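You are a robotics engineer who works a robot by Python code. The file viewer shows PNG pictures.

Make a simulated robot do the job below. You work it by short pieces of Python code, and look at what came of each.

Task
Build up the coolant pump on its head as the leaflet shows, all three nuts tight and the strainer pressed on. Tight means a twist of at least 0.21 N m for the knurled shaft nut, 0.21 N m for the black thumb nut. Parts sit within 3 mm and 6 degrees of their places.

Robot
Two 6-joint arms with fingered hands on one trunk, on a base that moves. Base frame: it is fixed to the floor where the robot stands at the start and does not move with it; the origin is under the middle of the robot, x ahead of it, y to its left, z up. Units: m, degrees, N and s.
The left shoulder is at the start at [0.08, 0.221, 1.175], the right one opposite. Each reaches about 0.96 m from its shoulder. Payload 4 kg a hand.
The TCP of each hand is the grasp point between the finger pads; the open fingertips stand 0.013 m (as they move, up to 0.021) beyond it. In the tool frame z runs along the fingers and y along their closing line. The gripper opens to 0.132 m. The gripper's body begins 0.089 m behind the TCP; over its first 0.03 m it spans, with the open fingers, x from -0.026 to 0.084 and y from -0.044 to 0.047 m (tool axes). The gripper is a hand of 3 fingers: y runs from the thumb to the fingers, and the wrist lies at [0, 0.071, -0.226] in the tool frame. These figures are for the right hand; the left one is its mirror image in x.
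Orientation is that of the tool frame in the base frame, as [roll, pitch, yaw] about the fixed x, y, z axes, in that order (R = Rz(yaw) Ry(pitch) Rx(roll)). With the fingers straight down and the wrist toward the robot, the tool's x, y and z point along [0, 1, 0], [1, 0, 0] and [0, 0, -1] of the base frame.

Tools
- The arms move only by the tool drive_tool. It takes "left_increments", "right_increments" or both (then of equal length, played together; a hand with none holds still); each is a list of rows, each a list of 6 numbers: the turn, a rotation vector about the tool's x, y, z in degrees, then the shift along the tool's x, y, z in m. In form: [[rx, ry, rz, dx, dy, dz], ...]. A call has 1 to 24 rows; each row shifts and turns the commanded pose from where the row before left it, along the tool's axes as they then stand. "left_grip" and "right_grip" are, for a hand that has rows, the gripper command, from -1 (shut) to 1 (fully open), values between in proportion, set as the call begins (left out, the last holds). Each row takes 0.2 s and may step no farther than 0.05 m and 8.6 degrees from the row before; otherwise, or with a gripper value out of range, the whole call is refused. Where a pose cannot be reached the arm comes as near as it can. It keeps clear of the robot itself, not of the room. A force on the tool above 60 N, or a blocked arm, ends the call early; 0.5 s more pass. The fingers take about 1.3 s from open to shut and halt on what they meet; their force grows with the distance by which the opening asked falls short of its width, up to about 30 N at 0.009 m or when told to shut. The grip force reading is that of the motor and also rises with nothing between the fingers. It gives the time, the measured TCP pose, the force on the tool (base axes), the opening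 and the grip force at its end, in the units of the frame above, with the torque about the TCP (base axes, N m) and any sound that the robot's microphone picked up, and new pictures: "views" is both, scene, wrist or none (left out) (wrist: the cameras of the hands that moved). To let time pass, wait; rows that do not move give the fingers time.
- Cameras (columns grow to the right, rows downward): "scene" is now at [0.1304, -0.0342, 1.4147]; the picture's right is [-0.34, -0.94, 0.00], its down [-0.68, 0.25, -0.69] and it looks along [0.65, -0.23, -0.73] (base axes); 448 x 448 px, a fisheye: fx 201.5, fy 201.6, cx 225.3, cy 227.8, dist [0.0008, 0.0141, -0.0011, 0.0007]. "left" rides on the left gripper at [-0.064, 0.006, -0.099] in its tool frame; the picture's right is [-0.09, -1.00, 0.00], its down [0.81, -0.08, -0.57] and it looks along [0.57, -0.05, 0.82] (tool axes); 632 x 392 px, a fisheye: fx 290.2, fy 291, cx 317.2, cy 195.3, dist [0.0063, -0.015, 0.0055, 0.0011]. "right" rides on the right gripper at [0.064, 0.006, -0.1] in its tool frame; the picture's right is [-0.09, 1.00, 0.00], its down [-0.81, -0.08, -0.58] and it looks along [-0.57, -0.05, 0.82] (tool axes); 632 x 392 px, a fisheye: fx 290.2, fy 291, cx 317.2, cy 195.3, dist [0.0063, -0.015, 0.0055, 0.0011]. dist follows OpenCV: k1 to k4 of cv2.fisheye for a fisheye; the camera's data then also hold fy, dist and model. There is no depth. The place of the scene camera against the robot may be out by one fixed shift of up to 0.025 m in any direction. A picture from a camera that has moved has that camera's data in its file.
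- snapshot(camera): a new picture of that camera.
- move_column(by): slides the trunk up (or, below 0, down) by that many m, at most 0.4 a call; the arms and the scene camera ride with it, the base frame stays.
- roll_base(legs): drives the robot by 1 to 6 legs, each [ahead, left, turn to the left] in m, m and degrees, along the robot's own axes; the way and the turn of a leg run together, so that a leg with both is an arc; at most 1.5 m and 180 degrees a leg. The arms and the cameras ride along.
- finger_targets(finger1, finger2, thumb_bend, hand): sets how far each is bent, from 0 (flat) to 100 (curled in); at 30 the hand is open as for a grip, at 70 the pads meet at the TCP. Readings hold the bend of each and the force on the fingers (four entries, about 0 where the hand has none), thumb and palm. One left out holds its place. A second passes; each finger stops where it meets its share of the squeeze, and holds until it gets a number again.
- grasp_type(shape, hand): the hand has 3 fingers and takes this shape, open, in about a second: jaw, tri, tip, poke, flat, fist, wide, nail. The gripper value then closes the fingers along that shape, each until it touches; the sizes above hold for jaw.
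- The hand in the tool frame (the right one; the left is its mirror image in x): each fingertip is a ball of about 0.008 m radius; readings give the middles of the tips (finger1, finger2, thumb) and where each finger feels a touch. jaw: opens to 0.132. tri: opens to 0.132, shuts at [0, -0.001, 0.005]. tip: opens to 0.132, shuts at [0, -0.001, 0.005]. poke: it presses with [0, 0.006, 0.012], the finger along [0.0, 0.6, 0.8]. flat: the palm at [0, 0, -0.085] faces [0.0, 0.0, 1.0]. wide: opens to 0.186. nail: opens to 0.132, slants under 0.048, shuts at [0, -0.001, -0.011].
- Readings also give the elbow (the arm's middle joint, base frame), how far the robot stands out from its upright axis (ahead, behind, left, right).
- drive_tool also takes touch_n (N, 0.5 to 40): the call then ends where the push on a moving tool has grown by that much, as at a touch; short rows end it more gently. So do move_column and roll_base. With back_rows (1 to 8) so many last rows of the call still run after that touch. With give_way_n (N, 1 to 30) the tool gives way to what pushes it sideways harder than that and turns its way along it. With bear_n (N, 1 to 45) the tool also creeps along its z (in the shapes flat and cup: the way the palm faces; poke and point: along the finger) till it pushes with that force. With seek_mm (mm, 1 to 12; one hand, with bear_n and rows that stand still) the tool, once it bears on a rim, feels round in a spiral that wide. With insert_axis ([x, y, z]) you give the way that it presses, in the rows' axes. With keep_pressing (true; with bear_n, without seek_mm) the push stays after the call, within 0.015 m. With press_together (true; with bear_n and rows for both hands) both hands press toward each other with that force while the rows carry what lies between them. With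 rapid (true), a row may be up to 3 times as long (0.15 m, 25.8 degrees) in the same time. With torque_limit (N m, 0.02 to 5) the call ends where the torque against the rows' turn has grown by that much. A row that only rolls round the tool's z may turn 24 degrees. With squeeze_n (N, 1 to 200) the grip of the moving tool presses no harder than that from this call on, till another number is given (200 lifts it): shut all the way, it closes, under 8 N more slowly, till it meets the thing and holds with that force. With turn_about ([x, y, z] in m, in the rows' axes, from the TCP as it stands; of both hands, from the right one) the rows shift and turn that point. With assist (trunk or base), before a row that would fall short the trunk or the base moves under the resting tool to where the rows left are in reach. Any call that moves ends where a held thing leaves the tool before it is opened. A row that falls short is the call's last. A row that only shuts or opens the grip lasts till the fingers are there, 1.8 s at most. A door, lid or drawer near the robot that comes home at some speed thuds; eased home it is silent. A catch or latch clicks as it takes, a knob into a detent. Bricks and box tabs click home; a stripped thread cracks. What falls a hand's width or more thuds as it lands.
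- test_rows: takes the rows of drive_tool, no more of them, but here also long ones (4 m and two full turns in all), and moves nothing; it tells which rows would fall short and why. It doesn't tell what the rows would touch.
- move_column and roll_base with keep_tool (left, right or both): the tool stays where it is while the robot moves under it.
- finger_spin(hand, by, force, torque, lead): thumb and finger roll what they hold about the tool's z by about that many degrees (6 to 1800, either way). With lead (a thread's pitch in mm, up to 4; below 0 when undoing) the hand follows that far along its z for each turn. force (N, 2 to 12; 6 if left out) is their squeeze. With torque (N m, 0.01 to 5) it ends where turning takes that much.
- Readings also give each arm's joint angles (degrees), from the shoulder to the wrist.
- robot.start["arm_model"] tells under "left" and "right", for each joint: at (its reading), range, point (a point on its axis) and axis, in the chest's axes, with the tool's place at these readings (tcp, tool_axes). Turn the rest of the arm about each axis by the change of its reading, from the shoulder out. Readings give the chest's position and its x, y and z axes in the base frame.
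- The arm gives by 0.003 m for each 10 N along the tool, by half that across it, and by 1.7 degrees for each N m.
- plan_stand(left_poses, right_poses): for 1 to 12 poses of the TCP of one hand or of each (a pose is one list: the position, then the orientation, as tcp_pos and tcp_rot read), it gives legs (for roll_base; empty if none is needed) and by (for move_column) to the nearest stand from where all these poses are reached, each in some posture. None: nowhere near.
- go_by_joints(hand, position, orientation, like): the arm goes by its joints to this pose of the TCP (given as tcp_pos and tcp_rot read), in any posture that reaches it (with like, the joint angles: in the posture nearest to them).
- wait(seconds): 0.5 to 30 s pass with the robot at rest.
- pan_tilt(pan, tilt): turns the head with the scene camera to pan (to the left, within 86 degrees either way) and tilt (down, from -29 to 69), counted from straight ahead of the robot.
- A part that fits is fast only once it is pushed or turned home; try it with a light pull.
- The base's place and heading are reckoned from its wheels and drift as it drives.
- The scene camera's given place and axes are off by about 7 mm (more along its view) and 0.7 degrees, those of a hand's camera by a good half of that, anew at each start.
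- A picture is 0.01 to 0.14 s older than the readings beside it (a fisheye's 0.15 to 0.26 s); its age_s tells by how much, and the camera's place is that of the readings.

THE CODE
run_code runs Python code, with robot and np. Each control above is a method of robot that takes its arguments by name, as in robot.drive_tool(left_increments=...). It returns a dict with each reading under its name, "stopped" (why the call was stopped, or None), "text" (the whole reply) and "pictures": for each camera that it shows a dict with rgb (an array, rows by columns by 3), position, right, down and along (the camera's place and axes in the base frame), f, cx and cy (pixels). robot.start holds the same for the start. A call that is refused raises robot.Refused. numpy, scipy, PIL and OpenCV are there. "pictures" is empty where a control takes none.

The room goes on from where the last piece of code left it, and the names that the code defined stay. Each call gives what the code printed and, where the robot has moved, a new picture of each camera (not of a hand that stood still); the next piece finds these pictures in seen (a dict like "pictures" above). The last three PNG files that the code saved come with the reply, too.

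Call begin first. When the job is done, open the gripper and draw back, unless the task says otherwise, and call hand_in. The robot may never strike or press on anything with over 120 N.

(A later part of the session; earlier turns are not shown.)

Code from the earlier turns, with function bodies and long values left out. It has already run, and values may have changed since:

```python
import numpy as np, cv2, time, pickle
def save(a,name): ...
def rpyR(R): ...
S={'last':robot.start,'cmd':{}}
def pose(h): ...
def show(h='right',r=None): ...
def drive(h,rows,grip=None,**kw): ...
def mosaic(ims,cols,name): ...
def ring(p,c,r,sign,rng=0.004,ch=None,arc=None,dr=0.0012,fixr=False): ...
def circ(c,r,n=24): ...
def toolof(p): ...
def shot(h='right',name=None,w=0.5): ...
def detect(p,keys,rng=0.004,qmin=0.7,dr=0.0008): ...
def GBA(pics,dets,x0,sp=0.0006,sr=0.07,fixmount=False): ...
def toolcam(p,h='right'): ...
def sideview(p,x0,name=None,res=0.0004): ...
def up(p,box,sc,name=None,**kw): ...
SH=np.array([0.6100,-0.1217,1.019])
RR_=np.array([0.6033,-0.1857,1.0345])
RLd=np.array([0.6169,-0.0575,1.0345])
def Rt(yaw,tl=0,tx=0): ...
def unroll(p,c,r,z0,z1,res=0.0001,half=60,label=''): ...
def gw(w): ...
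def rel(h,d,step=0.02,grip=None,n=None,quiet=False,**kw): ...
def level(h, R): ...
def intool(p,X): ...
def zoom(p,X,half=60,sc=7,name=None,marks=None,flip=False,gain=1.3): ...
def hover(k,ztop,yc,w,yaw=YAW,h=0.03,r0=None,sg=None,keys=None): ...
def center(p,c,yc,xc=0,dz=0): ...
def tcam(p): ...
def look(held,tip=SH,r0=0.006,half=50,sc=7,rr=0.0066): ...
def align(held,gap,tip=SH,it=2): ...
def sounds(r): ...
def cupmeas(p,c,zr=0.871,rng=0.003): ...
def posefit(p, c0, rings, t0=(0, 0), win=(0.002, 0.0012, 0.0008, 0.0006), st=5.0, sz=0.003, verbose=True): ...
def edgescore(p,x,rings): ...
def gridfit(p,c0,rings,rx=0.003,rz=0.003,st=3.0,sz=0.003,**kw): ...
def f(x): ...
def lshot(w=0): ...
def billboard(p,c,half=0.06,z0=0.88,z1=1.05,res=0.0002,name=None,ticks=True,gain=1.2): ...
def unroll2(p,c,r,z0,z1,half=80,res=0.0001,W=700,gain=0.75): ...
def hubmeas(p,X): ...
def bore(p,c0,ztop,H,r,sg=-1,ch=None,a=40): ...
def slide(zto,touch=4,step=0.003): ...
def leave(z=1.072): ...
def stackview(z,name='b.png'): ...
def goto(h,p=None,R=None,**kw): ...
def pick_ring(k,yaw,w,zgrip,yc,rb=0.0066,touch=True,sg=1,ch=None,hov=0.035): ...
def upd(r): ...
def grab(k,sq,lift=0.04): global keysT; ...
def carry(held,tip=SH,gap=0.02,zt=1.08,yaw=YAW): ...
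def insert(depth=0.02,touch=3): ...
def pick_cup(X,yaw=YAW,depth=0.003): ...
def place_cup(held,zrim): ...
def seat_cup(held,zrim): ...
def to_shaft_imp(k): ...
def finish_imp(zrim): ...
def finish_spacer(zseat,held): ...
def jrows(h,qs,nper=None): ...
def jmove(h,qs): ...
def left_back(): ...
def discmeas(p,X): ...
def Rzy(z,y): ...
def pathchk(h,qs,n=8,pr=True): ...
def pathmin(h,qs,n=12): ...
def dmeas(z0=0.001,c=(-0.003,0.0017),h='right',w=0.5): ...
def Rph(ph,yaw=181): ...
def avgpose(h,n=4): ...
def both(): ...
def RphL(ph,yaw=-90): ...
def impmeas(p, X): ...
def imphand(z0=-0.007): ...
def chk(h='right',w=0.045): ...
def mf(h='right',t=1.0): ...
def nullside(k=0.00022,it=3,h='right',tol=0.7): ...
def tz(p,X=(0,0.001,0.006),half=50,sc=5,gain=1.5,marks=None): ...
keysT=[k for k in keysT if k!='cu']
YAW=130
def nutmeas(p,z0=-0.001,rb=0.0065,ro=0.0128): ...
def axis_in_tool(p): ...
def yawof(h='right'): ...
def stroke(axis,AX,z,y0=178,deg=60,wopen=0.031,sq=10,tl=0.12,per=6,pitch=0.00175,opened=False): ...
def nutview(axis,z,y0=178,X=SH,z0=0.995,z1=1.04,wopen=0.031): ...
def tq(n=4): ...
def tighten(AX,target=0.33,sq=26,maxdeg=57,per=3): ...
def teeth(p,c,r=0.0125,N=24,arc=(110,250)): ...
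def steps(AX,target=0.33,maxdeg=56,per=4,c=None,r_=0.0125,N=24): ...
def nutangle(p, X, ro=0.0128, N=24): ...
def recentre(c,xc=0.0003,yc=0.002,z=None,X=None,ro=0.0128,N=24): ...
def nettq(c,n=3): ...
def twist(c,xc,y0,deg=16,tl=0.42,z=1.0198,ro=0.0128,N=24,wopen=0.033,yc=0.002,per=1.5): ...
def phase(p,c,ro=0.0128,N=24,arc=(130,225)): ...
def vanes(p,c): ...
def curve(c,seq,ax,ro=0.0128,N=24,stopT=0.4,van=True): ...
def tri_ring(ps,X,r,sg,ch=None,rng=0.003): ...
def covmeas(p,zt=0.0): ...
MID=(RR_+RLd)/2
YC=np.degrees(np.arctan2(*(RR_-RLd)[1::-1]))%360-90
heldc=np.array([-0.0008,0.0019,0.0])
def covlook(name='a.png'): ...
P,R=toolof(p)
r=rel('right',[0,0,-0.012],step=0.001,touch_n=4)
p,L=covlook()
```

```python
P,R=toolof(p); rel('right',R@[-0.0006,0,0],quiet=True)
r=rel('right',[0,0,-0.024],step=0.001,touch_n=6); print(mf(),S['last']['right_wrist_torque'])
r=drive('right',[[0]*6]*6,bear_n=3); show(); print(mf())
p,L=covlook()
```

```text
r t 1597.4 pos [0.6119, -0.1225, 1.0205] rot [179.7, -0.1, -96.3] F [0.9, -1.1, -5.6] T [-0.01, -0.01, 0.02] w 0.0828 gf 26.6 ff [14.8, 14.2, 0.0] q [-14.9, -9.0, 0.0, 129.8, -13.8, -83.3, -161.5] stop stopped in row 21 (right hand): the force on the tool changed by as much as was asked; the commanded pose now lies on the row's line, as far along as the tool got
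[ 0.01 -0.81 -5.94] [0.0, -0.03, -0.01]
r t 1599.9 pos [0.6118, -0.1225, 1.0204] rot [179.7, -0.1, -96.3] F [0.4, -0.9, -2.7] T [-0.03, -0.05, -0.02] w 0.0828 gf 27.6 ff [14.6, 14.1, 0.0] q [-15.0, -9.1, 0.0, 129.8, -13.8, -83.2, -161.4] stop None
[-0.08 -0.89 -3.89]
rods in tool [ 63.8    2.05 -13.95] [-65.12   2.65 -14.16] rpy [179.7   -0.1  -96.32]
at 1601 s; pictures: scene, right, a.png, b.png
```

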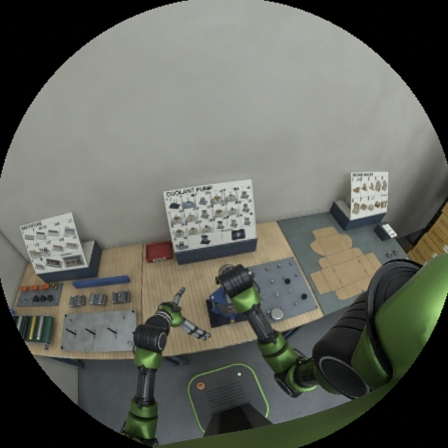

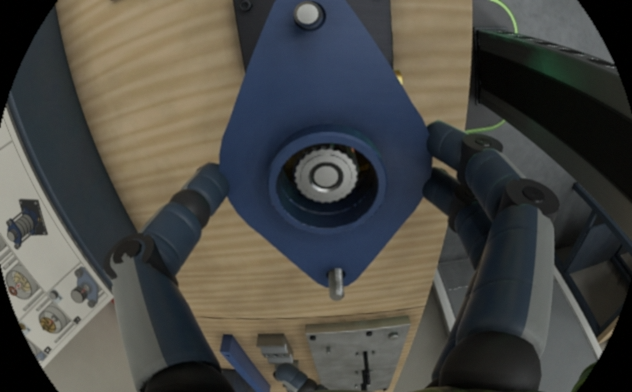

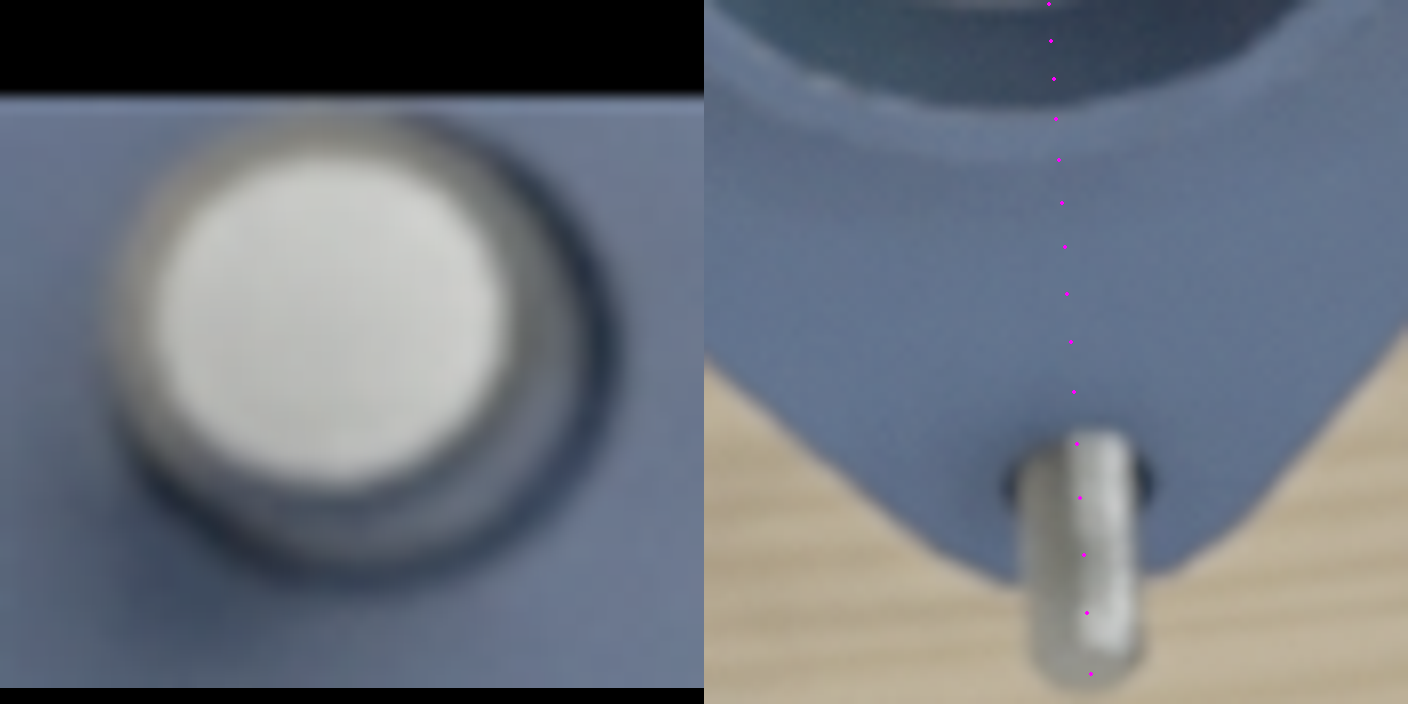

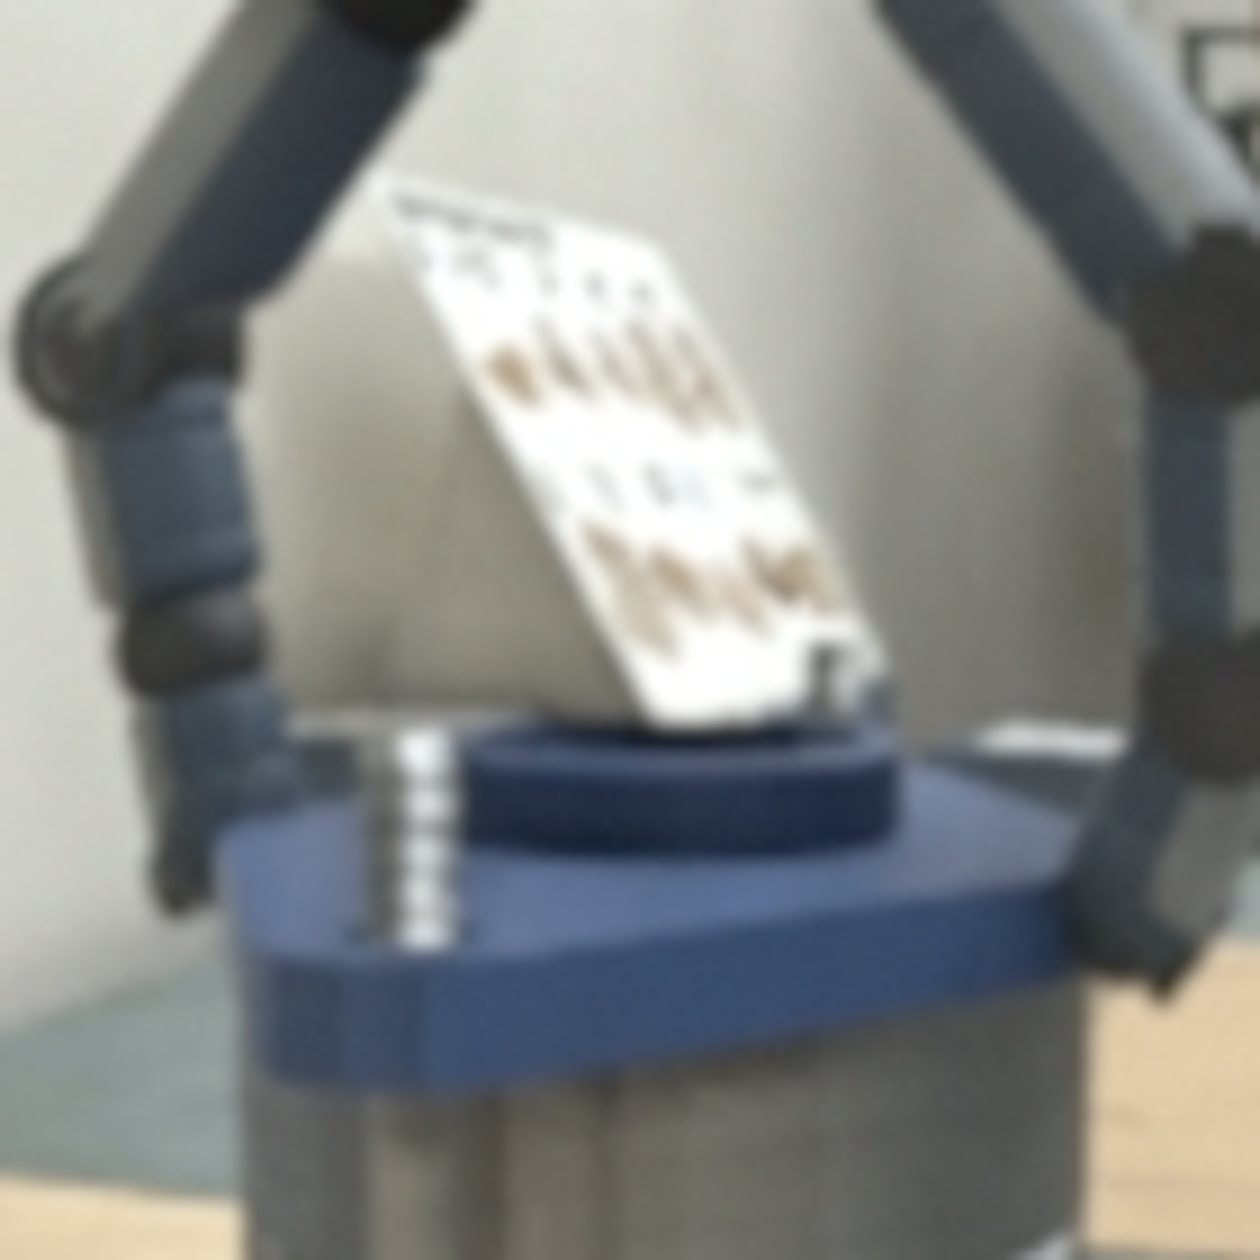

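```python
for i in range(3):
    r=rel('right',[0,0,-0.0015],step=0.0005,quiet=True); F=mf(); print(pose('right')[0],F,S['last']['right_wrist_torque'])
    if F[2]>4: break
drive('right',[[0]*6]*2,gw(0.102)); print(mf())
p,L=covlook(); covmeas(p)
save(np.hstack([billboard(lshot(),SH,z0=0.97,z1=1.05,res=0.00012)]),'c.png')
```

```text
[ 0.612 -0.122  1.02 ] [ 1.23 -2.07  0.58] [0.01, 0.05, -0.03]
[ 0.612 -0.122  1.02 ] [ 0.53 -1.02  3.44] [0.02, 0.02, -0.03]
[ 0.612 -0.123  1.022] [0.66 0.31 5.77] [0.03, 0.08, -0.01]
[-0.23  0.05  0.19]
rods in tool [ 63.58   2.42 -12.95] [-65.34   2.99 -13.16] rpy [179.77  -0.1  -96.3 ]
near [64.11  1.44  0.  ] 4.31 0.76 collar [-0.09  2.17 -9.5 ] 19.63 0.99 far [-62.8    0.67   0.  ] 3.66 0.5
at 1611 s; pictures: scene, right, a.png, b.png, c.png
```

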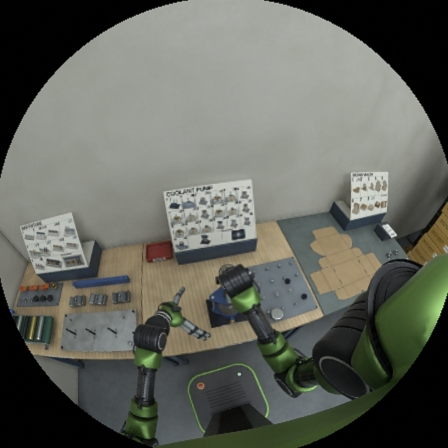

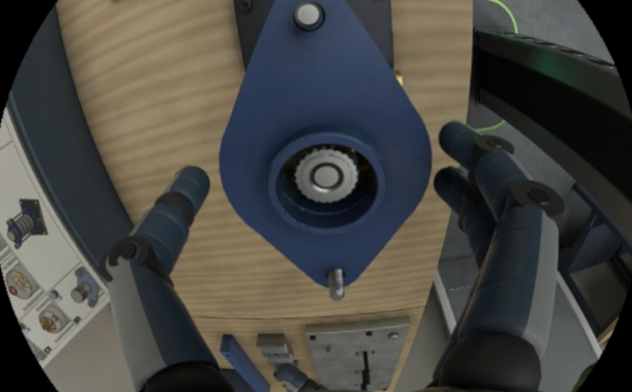

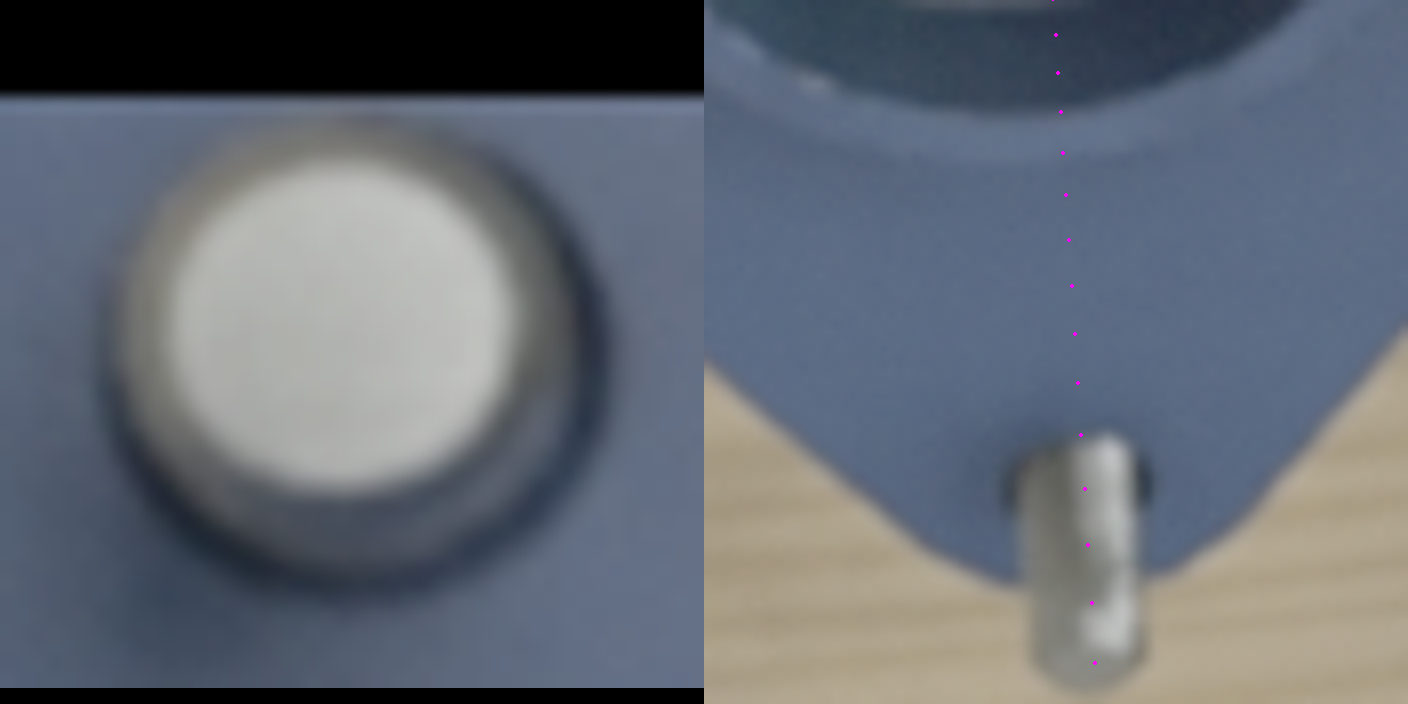

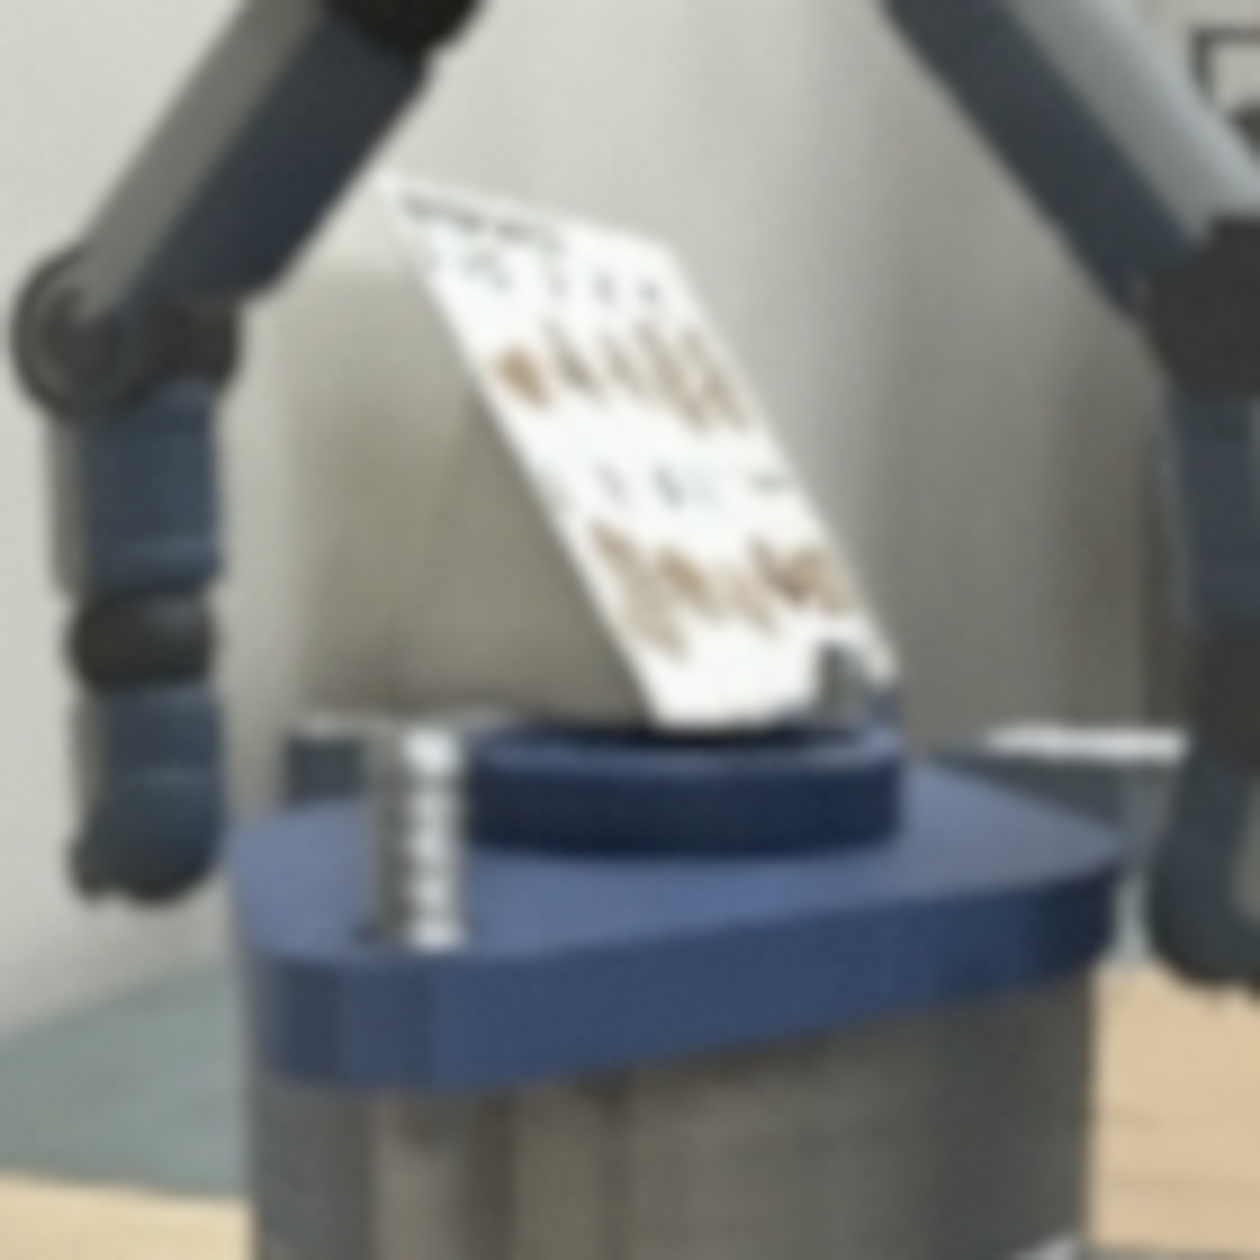

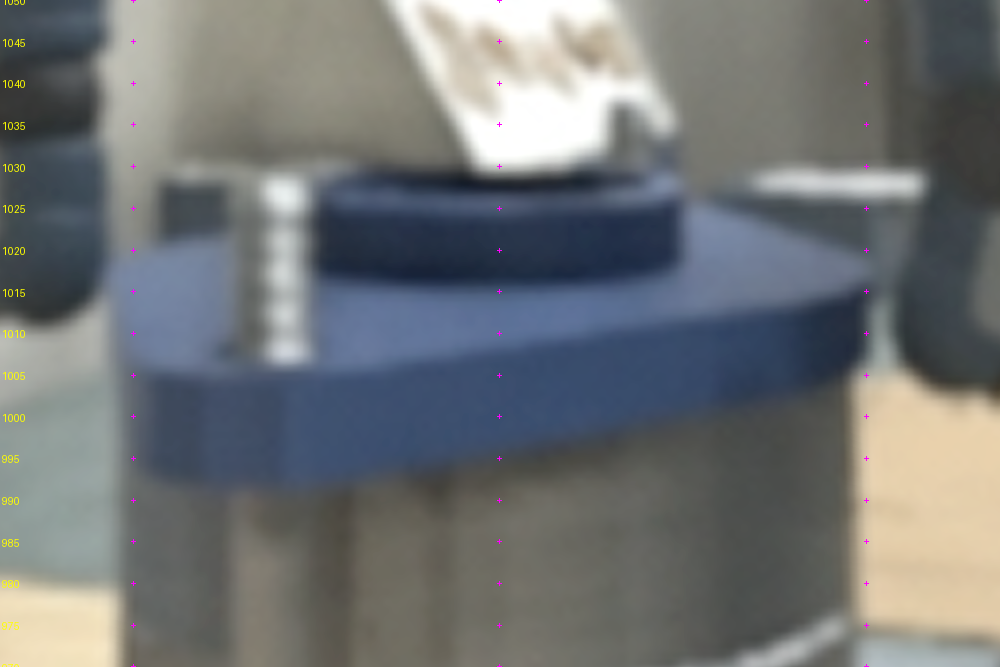

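```python
rel('right',[0,0,0.026],step=0.005,quiet=True); drive('right',[[0]*6],gw(0.058))
r=rel('right',[0,0,-0.018],step=0.001,touch_n=2.5); r=drive('right',[[0]*6]*5,bear_n=6); show(); print(r.get('right_touch'))
leave(1.075)
goto('right',[0.612,-0.2,1.075],Rt(140),step=0.03,quiet=True)
p,c=pick_ring('w1',YAW,0.028,0.8628,0.0015,rb=0.01055,touch=True,sg=-1,ch=None)
```

```text
r t 1616.8 pos [0.6112, -0.1201, 1.0339] rot [179.7, -0.1, -96.3] F [0.9, 0.1, 1.5] T [0.03, 0.01, -0.01] w 0.0578 gf 0.0 ff [0.0, 0.6, 0.0] q [-15.1, -8.1, 0.0, 131.3, -13.8, -85.6, -161.9] stop stopped in row 11 (right hand): the force on the tool changed by as much as was asked; the commanded pose now lies on the row's line, as far along as the tool got
r t 1618.5 pos [0.6114, -0.1203, 1.0343] rot [179.9, -0.1, -96.4] F [-0.1, -1.3, 7.9] T [0.03, 0.01, 0.0] w 0.057 gf 0.0 ff [0.4, 3.7, 0.1] q [-15.1, -8.1, 0.0, 131.2, -13.9, -85.4, -161.9] stop None
[None, [-0.0122, 0.0373, 0.0149], [-0.0011, -0.0419, 0.014]]
ring [ 0.6   -0.363  0.858] 0.01082 0.83 tool [ 0.65  2.34 32.99]
ring [ 0.6   -0.363  0.858] 0.01093 0.9 tool [-0.72  0.58 20.63]
tool [ 0.04  0.27 13.85]
r t 1632.7 pos [0.5995, -0.3624, 0.8622] rot [179.6, 0.0, -139.6] F [-0.2, 0.1, 2.2] T [-0.04, -0.03, -0.02] w 0.0284 gf 0.1 ff [0.0, 0.0, 0.0] q [22.3, -9.7, 0.0, 103.2, -20.4, -58.8, -147.1] stop None
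at [ 0.601 -0.364  0.862] tool [-0.03  1.29  4.06] [None, None, [0.0005, -0.025, 0.0152]]
at 1633 s; pictures: scene, right, a.png
```

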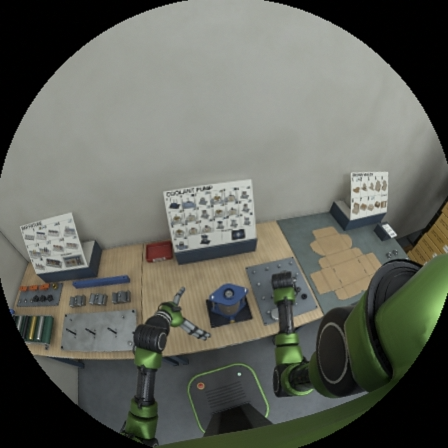

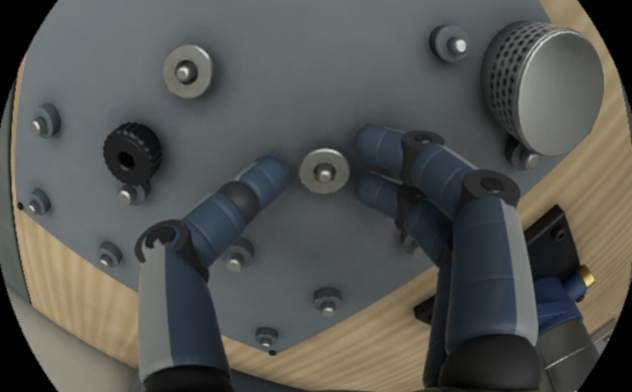

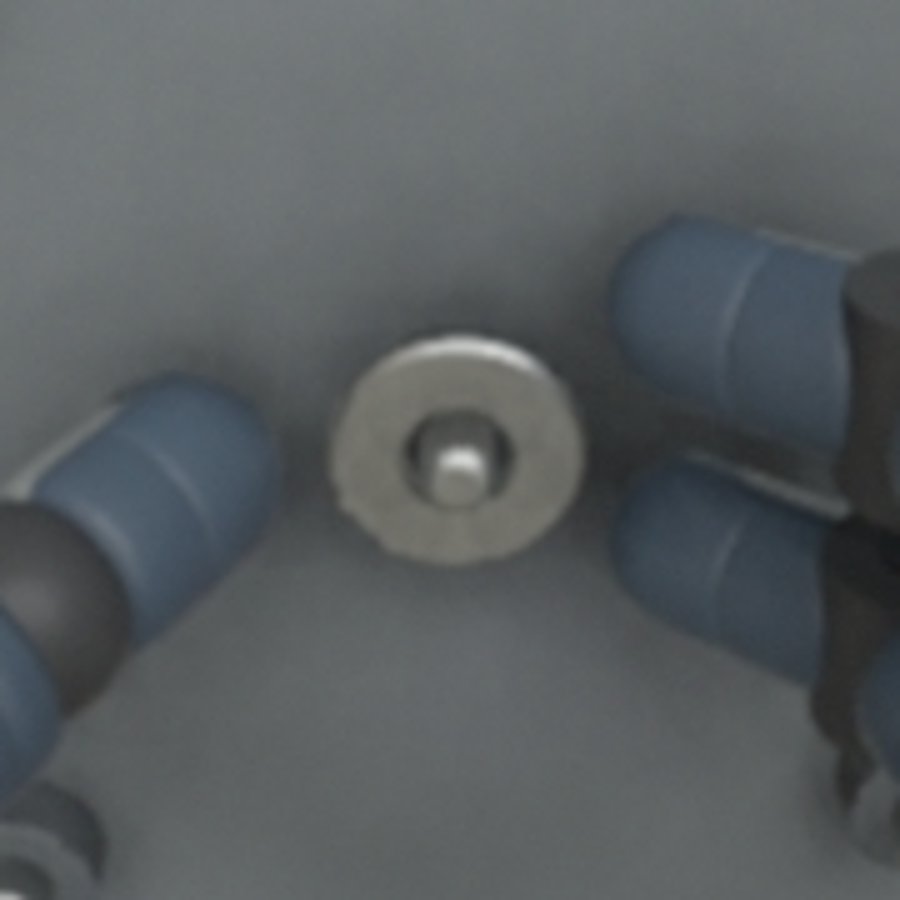

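```python
def grab_washer(k,p,c):
    global keysT
    P,R=toolof(p); e=intool(p,c)-[-0.0003,0.0025,0]
    if np.hypot(*e[:2])>0.0006: rel('right',R@[e[0],e[1],-0.0007],quiet=True)
    r=drive('right',[[0]*6]*5,bear_n=2.5)
    r=drive('right',[[0]*6],-1,squeeze_n=5,bear_n=2.5); r=drive('right',[[0]*6]*2); show(); print(r.get('right_touch'),r['right_fingertips'])
    p0=shot(); rel('right',[0,0,0.004],step=0.001,quiet=True); r=upd(robot.wait(seconds=1)); print(r.get('right_touch'),r['right_fingertips'],r['right_gripper_width'])
    p1=shot(w=0); r=upd(robot.wait(seconds=6)); print(r.get('right_touch'),r['right_gripper_width']); p2=shot(w=0)
    mosaic([tz(q,(0,0.002,0.005),40,6) for q in (p0,p1,p2)],3,'a.png')
    for q in (p0,p1,p2): c,rr,qq=ring(tcam(q),[0,0.002,0.005],0.0046,1,0.003); print((c*1000).round(2),round(rr*1000,2),round(qq,2))
    keysT=[a for a in keysT if a!=k]
grab_washer('w1',p,c)
```

```text
r t 1636.6 pos [0.5999, -0.3626, 0.8619] rot [179.6, 0.0, -139.7] F [1.0, 0.1, 1.8] T [0.01, -0.01, 0.0] w 0.013 gf 5.2 ff [2.1, 3.3, 0.0] q [22.4, -9.6, 0.0, 103.1, -20.3, -58.8, -147.2] stop None
[[0.0071, 0.011, 0.0048], [-0.0074, 0.0098, 0.0069], [0.0017, -0.008, 0.0052]] [[0.0118, 0.0151, 0.0052], [-0.0122, 0.0137, 0.0058], [0.0003, -0.0147, 0.0039]]
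[[0.0068, 0.0113, 0.0046], [-0.0075, 0.0099, 0.0048], [0.0006, -0.008, 0.0041]] [[0.0119, 0.0143, 0.0048], [-0.0122, 0.0137, 0.0058], [-0.0003, -0.0147, 0.004]] 0.0127
[[0.007, 0.0108, 0.0051], [-0.0086, 0.0086, 0.0048], [0.0008, -0.0082, 0.0037]] 0.0128
[-0.53  3.11  5.  ] 4.98 0.78
[0.24 3.11 5.  ] 4.47 0.83
[0.19 2.78 5.  ] 4.48 0.83
at 1645 s; pictures: scene, right, a.png
```

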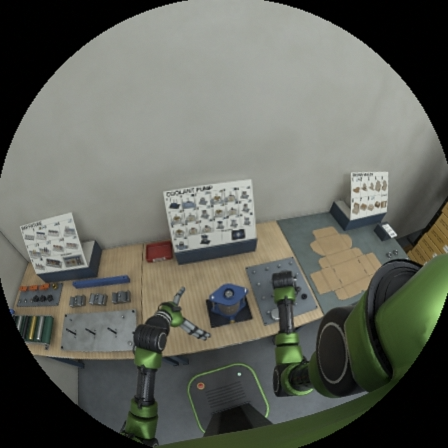

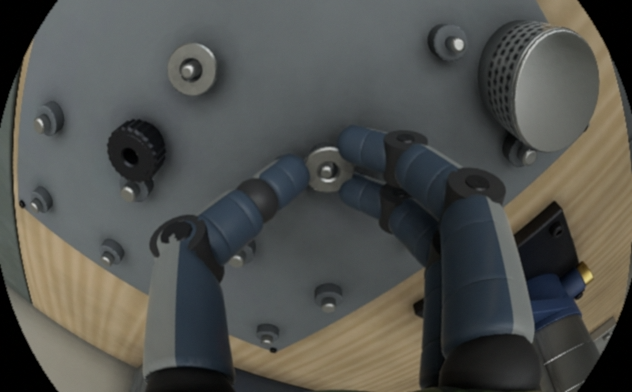

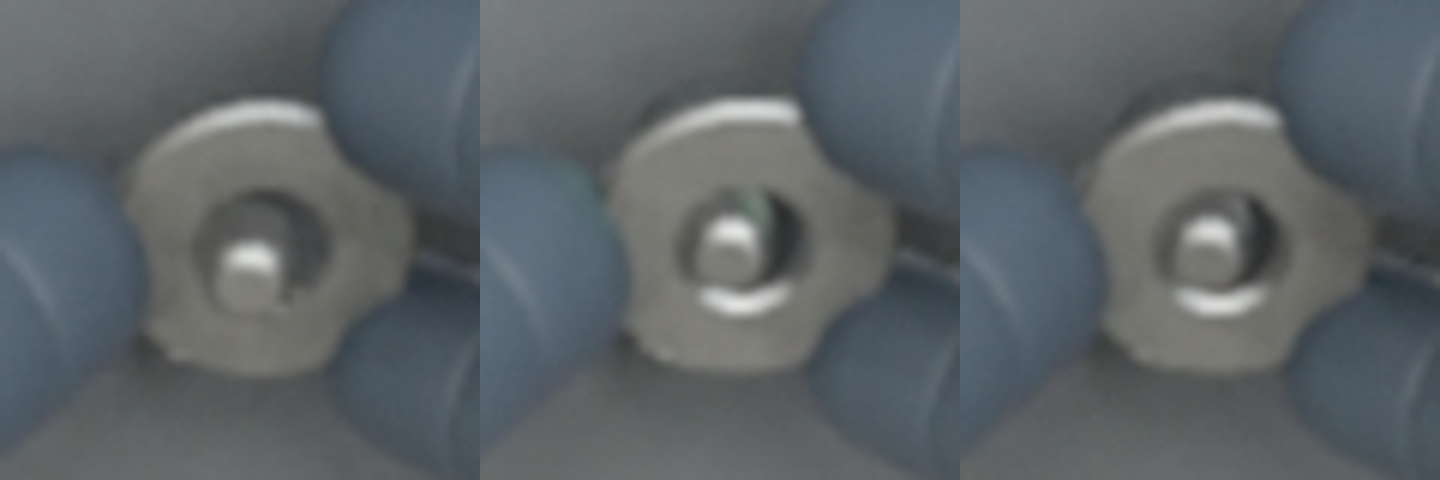

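```python
def to_rod(tip,held,yaw,wmin,gap=0.03,zt=1.075):
    rel('right',[0,0,0.008],step=0.002,quiet=True); rel('right',[0,0,0.03],step=0.006,quiet=True); chk(w=wmin)
    P,_=pose('right'); R=Rt(130)
    goto('right',[max(P[0],0.57),P[1],0.97],R,step=0.02,ang=6,quiet=True)
    goto('right',[max(P[0],0.60),min(P[1],-0.30),zt],R,step=0.025,quiet=True); chk(w=wmin)
    goto('right',[0.606,-0.22,zt],Rt(138),step=0.025,quiet=True)
    R=Rt(yaw); goto('right',np.r_[(tip-R@held)[:2],zt],R,step=0.025,ang=5,quiet=True); chk(w=wmin)
    goto('right',tip-R@held+[0,0,gap],R,step=0.01,quiet=True); upd(robot.wait(seconds=0.5)); level('right',R); show()
def rodmeas(p,tip):
    c,rr,q=ring(p,tip,0.0031,0,0.0025,dr=0.0008); print('rod',(c*1000).round(2),round(rr*1000,2),round(q,2),'tool',(intool(p,c)*1000).round(2)); return c,rr,q
held=np.array([-0.0003,0.0029,0.006])
to_rod(RR_,held,145,0.010,gap=0.03)
p=shot(); c,rr,q=rodmeas(p,RR_); w,rw,qw=ring(tcam(p),[0,0.0029,0.005],0.0046,0,0.002); print(w*1000,rw,qw)
P,R=toolof(p); zoom(p,P+R@[0,0.002,0.016],45,9,'a.png',marks=np.r_[circ(c,rr),P+circ(w,rw)@R.T],gain=1.4)
```

```text
r t 1654.7 pos [0.6052, -0.1865, 1.0705] rot [179.9, 0.2, -125.0] F [0.4, -0.3, -0.2] T [0.07, -0.03, 0.0] w 0.0122 gf 5.7 ff [2.7, 3.0, 0.1] q [-8.2, -5.1, 0.0, 135.3, -26.3, -98.1, -147.7] stop None
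rod [ 604.17 -185.26 1034.5 ] 3.44 0.64 tool [-0.96  1.62 36.64]
[0.282 2.883 5.   ] 0.004539852113174332 0.7638888888888888
at 1655 s; pictures: scene, right, a.png
```

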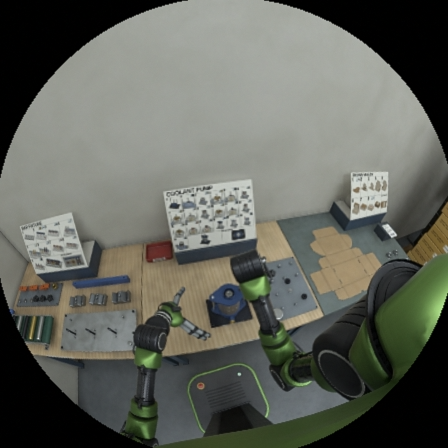

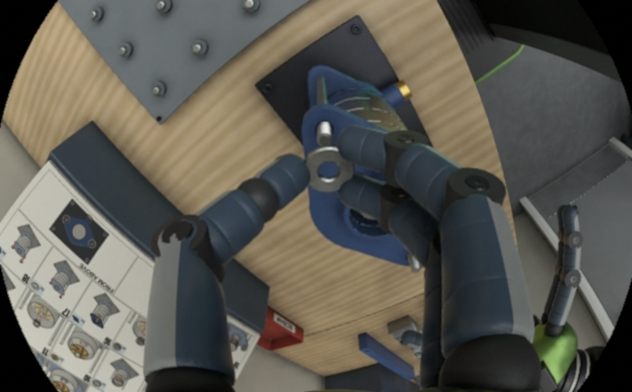

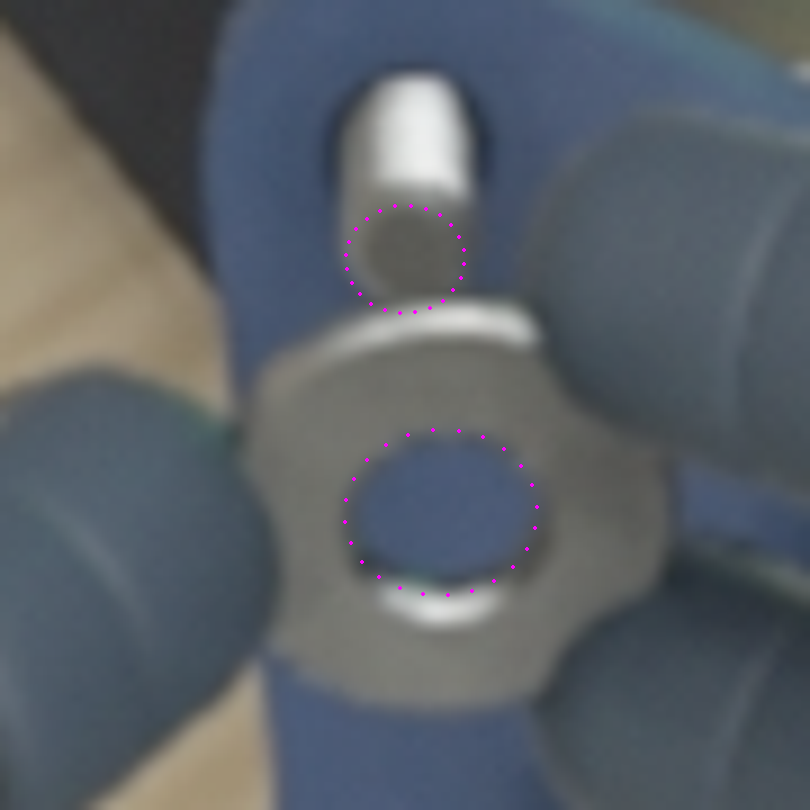

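```python
held=np.array([0.0,0.003,0.006])
def wlook(tip,name='a.png'):
    p=shot(); P,R=toolof(p); t=intool(p,tip); print('rod by map in tool',(t*1000).round(2)); L=shot('left',w=0)
    a=tz(p,(0,0.003,0.005),28,12,gain=1.5,marks=circ([held[0],held[1],t[2]],0.0035,16)); b=zoom(L,tip,42,8,flip=True,gain=1.1)
    mosaic([a,b],2,name); return p
P,R=toolof(p); d=R@[-0.0007,-0.0011,0]; d[2]=RR_[2]+0.003+held[2]-P[2]; rel('right',d,step=0.007)
p=wlook(RR_)
```

```text
r t 1656.5 pos [0.6061, -0.1865, 1.0448] rot [179.9, 0.2, -125.0] F [0.8, 0.7, 0.4] T [-0.02, 0.0, 0.01] w 0.0122 gf 4.7 ff [2.7, 2.9, 0.0] q [-8.4, -7.4, 0.0, 132.4, -26.2, -93.4, -145.3] stop None
rod by map in tool [1.31 3.33 8.57]
at 1657 s; pictures: scene, right, a.png
```

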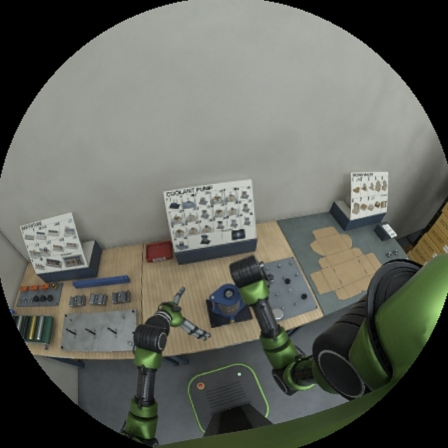

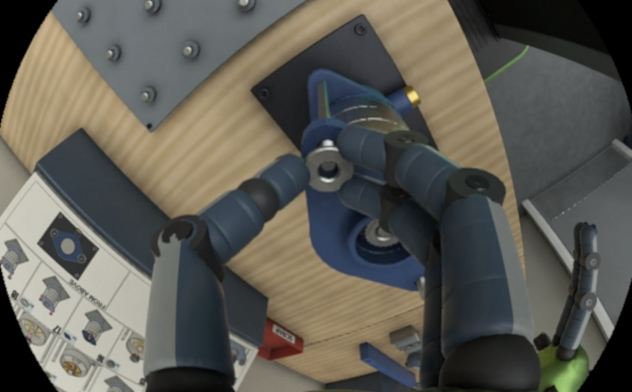

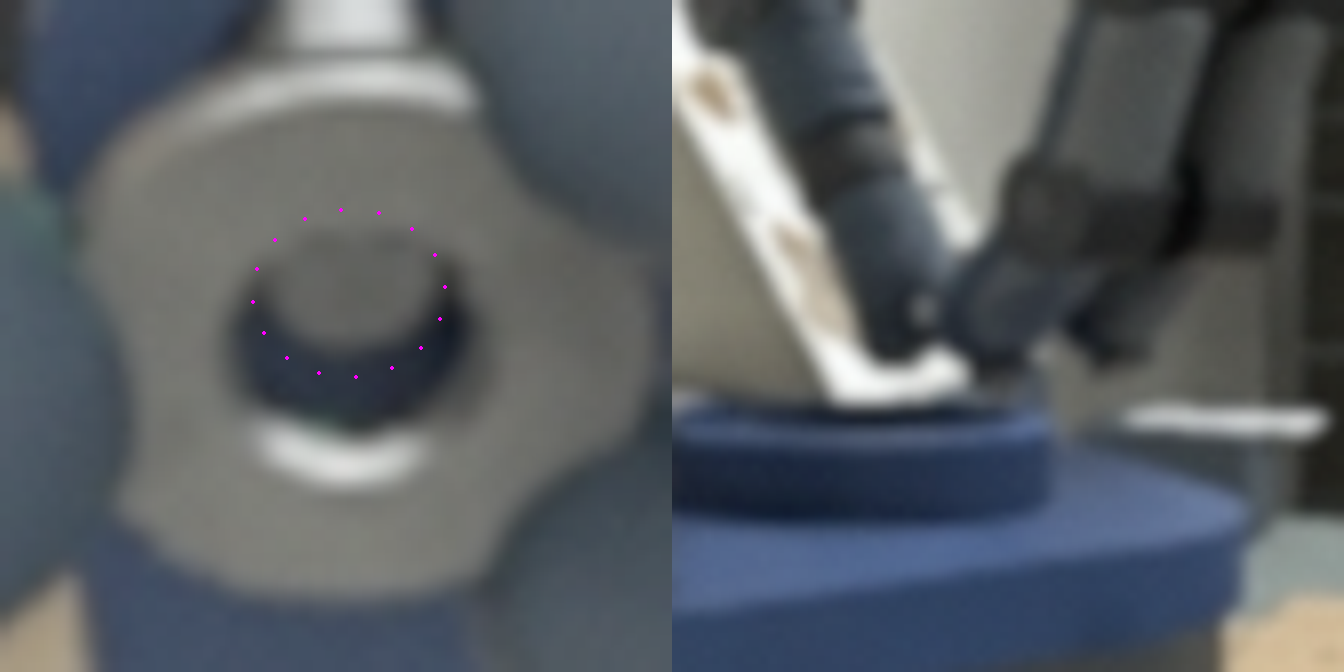

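```python
P,R=toolof(p); rel('right',R@[0.0006,0,0.002],quiet=True); p=wlook(RR_,'b.png')
r=rel('right',[0,0,-0.004],step=0.0007,touch_n=1.8); p=wlook(RR_); print(mf())
```

```text
rod by map in tool [-0.34  2.75  6.64]
r t 1659.9 pos [0.6053, -0.187, 1.039] rot [179.9, 0.2, -125.0] F [-0.6, 0.6, 0.6] T [-0.02, 0.0, -0.02] w 0.0116 gf 3.8 ff [1.9, 2.8, 0.0] q [-8.4, -8.0, 0.0, 131.9, -26.1, -92.4, -144.8] stop None
rod by map in tool [0.57 2.44 3.33]
[-0.17 -0.18  0.32]
at 1661 s; pictures: scene, right, b.png, a.png
```

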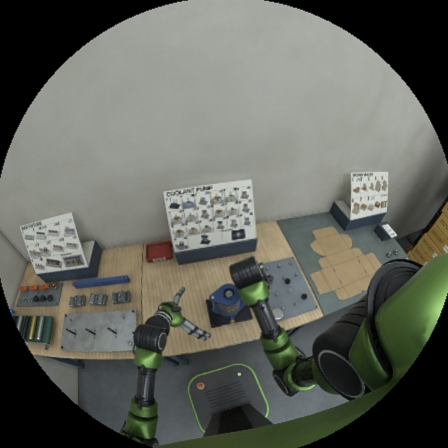

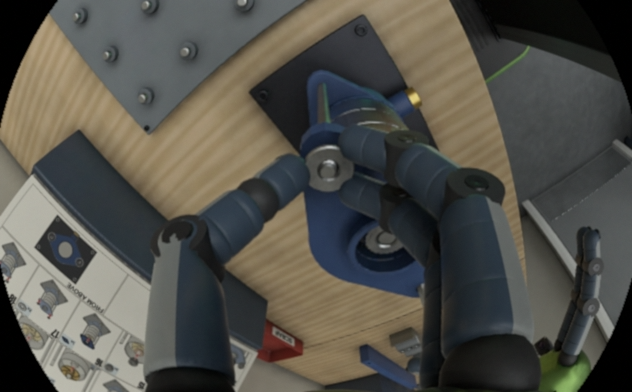

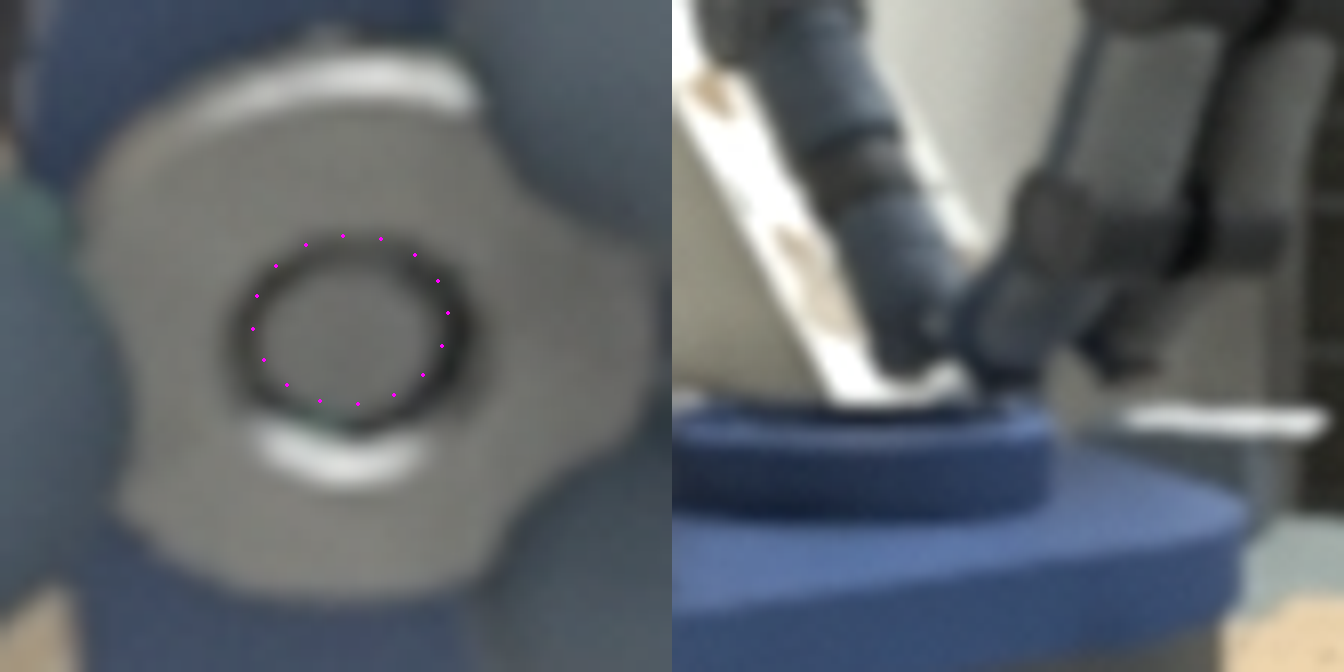

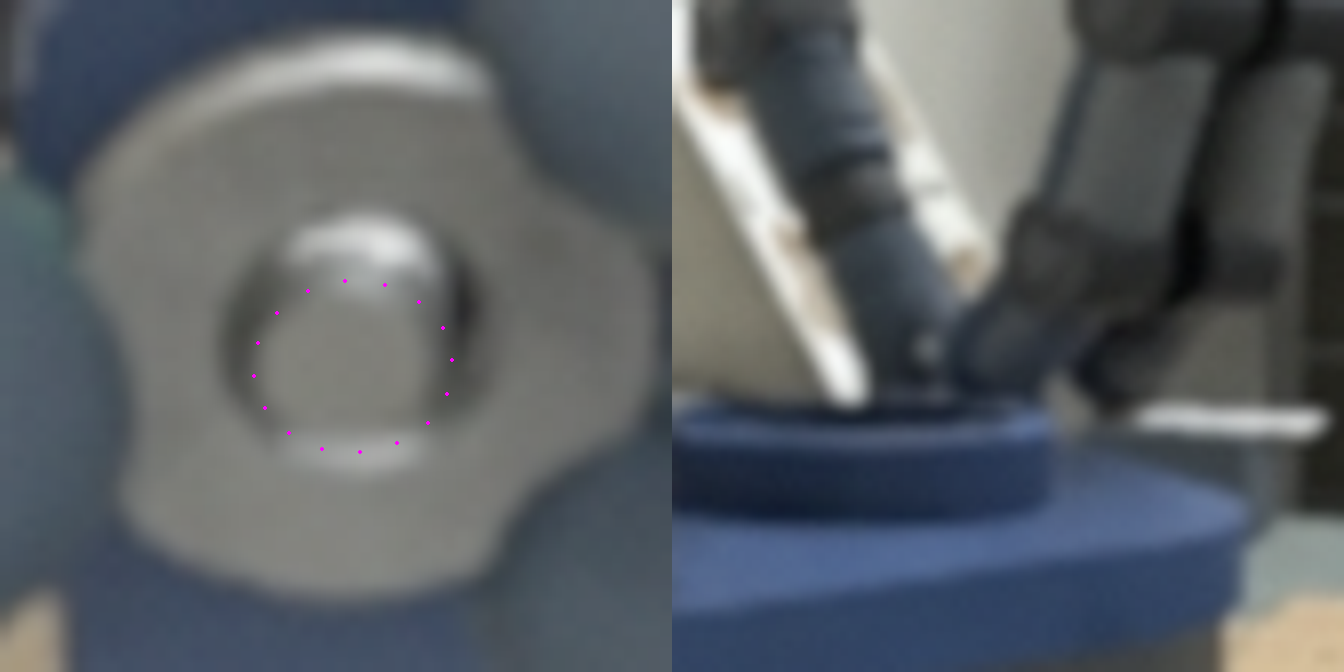

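```python
P,R=toolof(p)
def drop_washer(tip,dx=0.0):
    P,R=pose('right'); d=R@[dx,0,0]; d[2]=1.0343-P[2]
    r=rel('right',d,step=0.0008,touch_n=2.5); print(r.get('right_touch')); wlook(tip,'b.png')
    if pose('right')[0][2]>1.0375: print('too high'); return
    drive('right',[[0]*6]*3,gw(0.024)); print(S['last'].get('right_touch'))
    rel('right',[0,0,0.018],step=0.004,quiet=True)
    p=shot(); L=shot('left',w=0)
    mosaic([zoom(p,tip-[0,0,0.01],42,8,gain=1.4,marks=circ([tip[0],tip[1],1.0213],0.0106)),zoom(L,tip-[0,0,0.008],42,8,flip=True,gain=1.1)],2,'a.png')
drop_washer(RR_,dx=0.0003)
```

```text
r t 1663.0 pos [0.6061, -0.1868, 1.0335] rot [179.9, 0.2, -125.0] F [-0.2, -0.6, 1.2] T [0.03, 0.0, -0.02] w 0.0116 gf 3.4 ff [2.7, 2.8, 0.0] q [-8.3, -8.3, 0.0, 131.5, -26.1, -91.7, -144.5] stop None
[[0.0071, 0.012, 0.0078], [-0.007, 0.009, 0.0058], [-0.0002, -0.0073, 0.0035]]
rod by map in tool [ 1.55  2.86 -0.99]
[None, [-0.0106, 0.0216, 0.0139], None]
at 1667 s; pictures: scene, right, b.png, a.png
```

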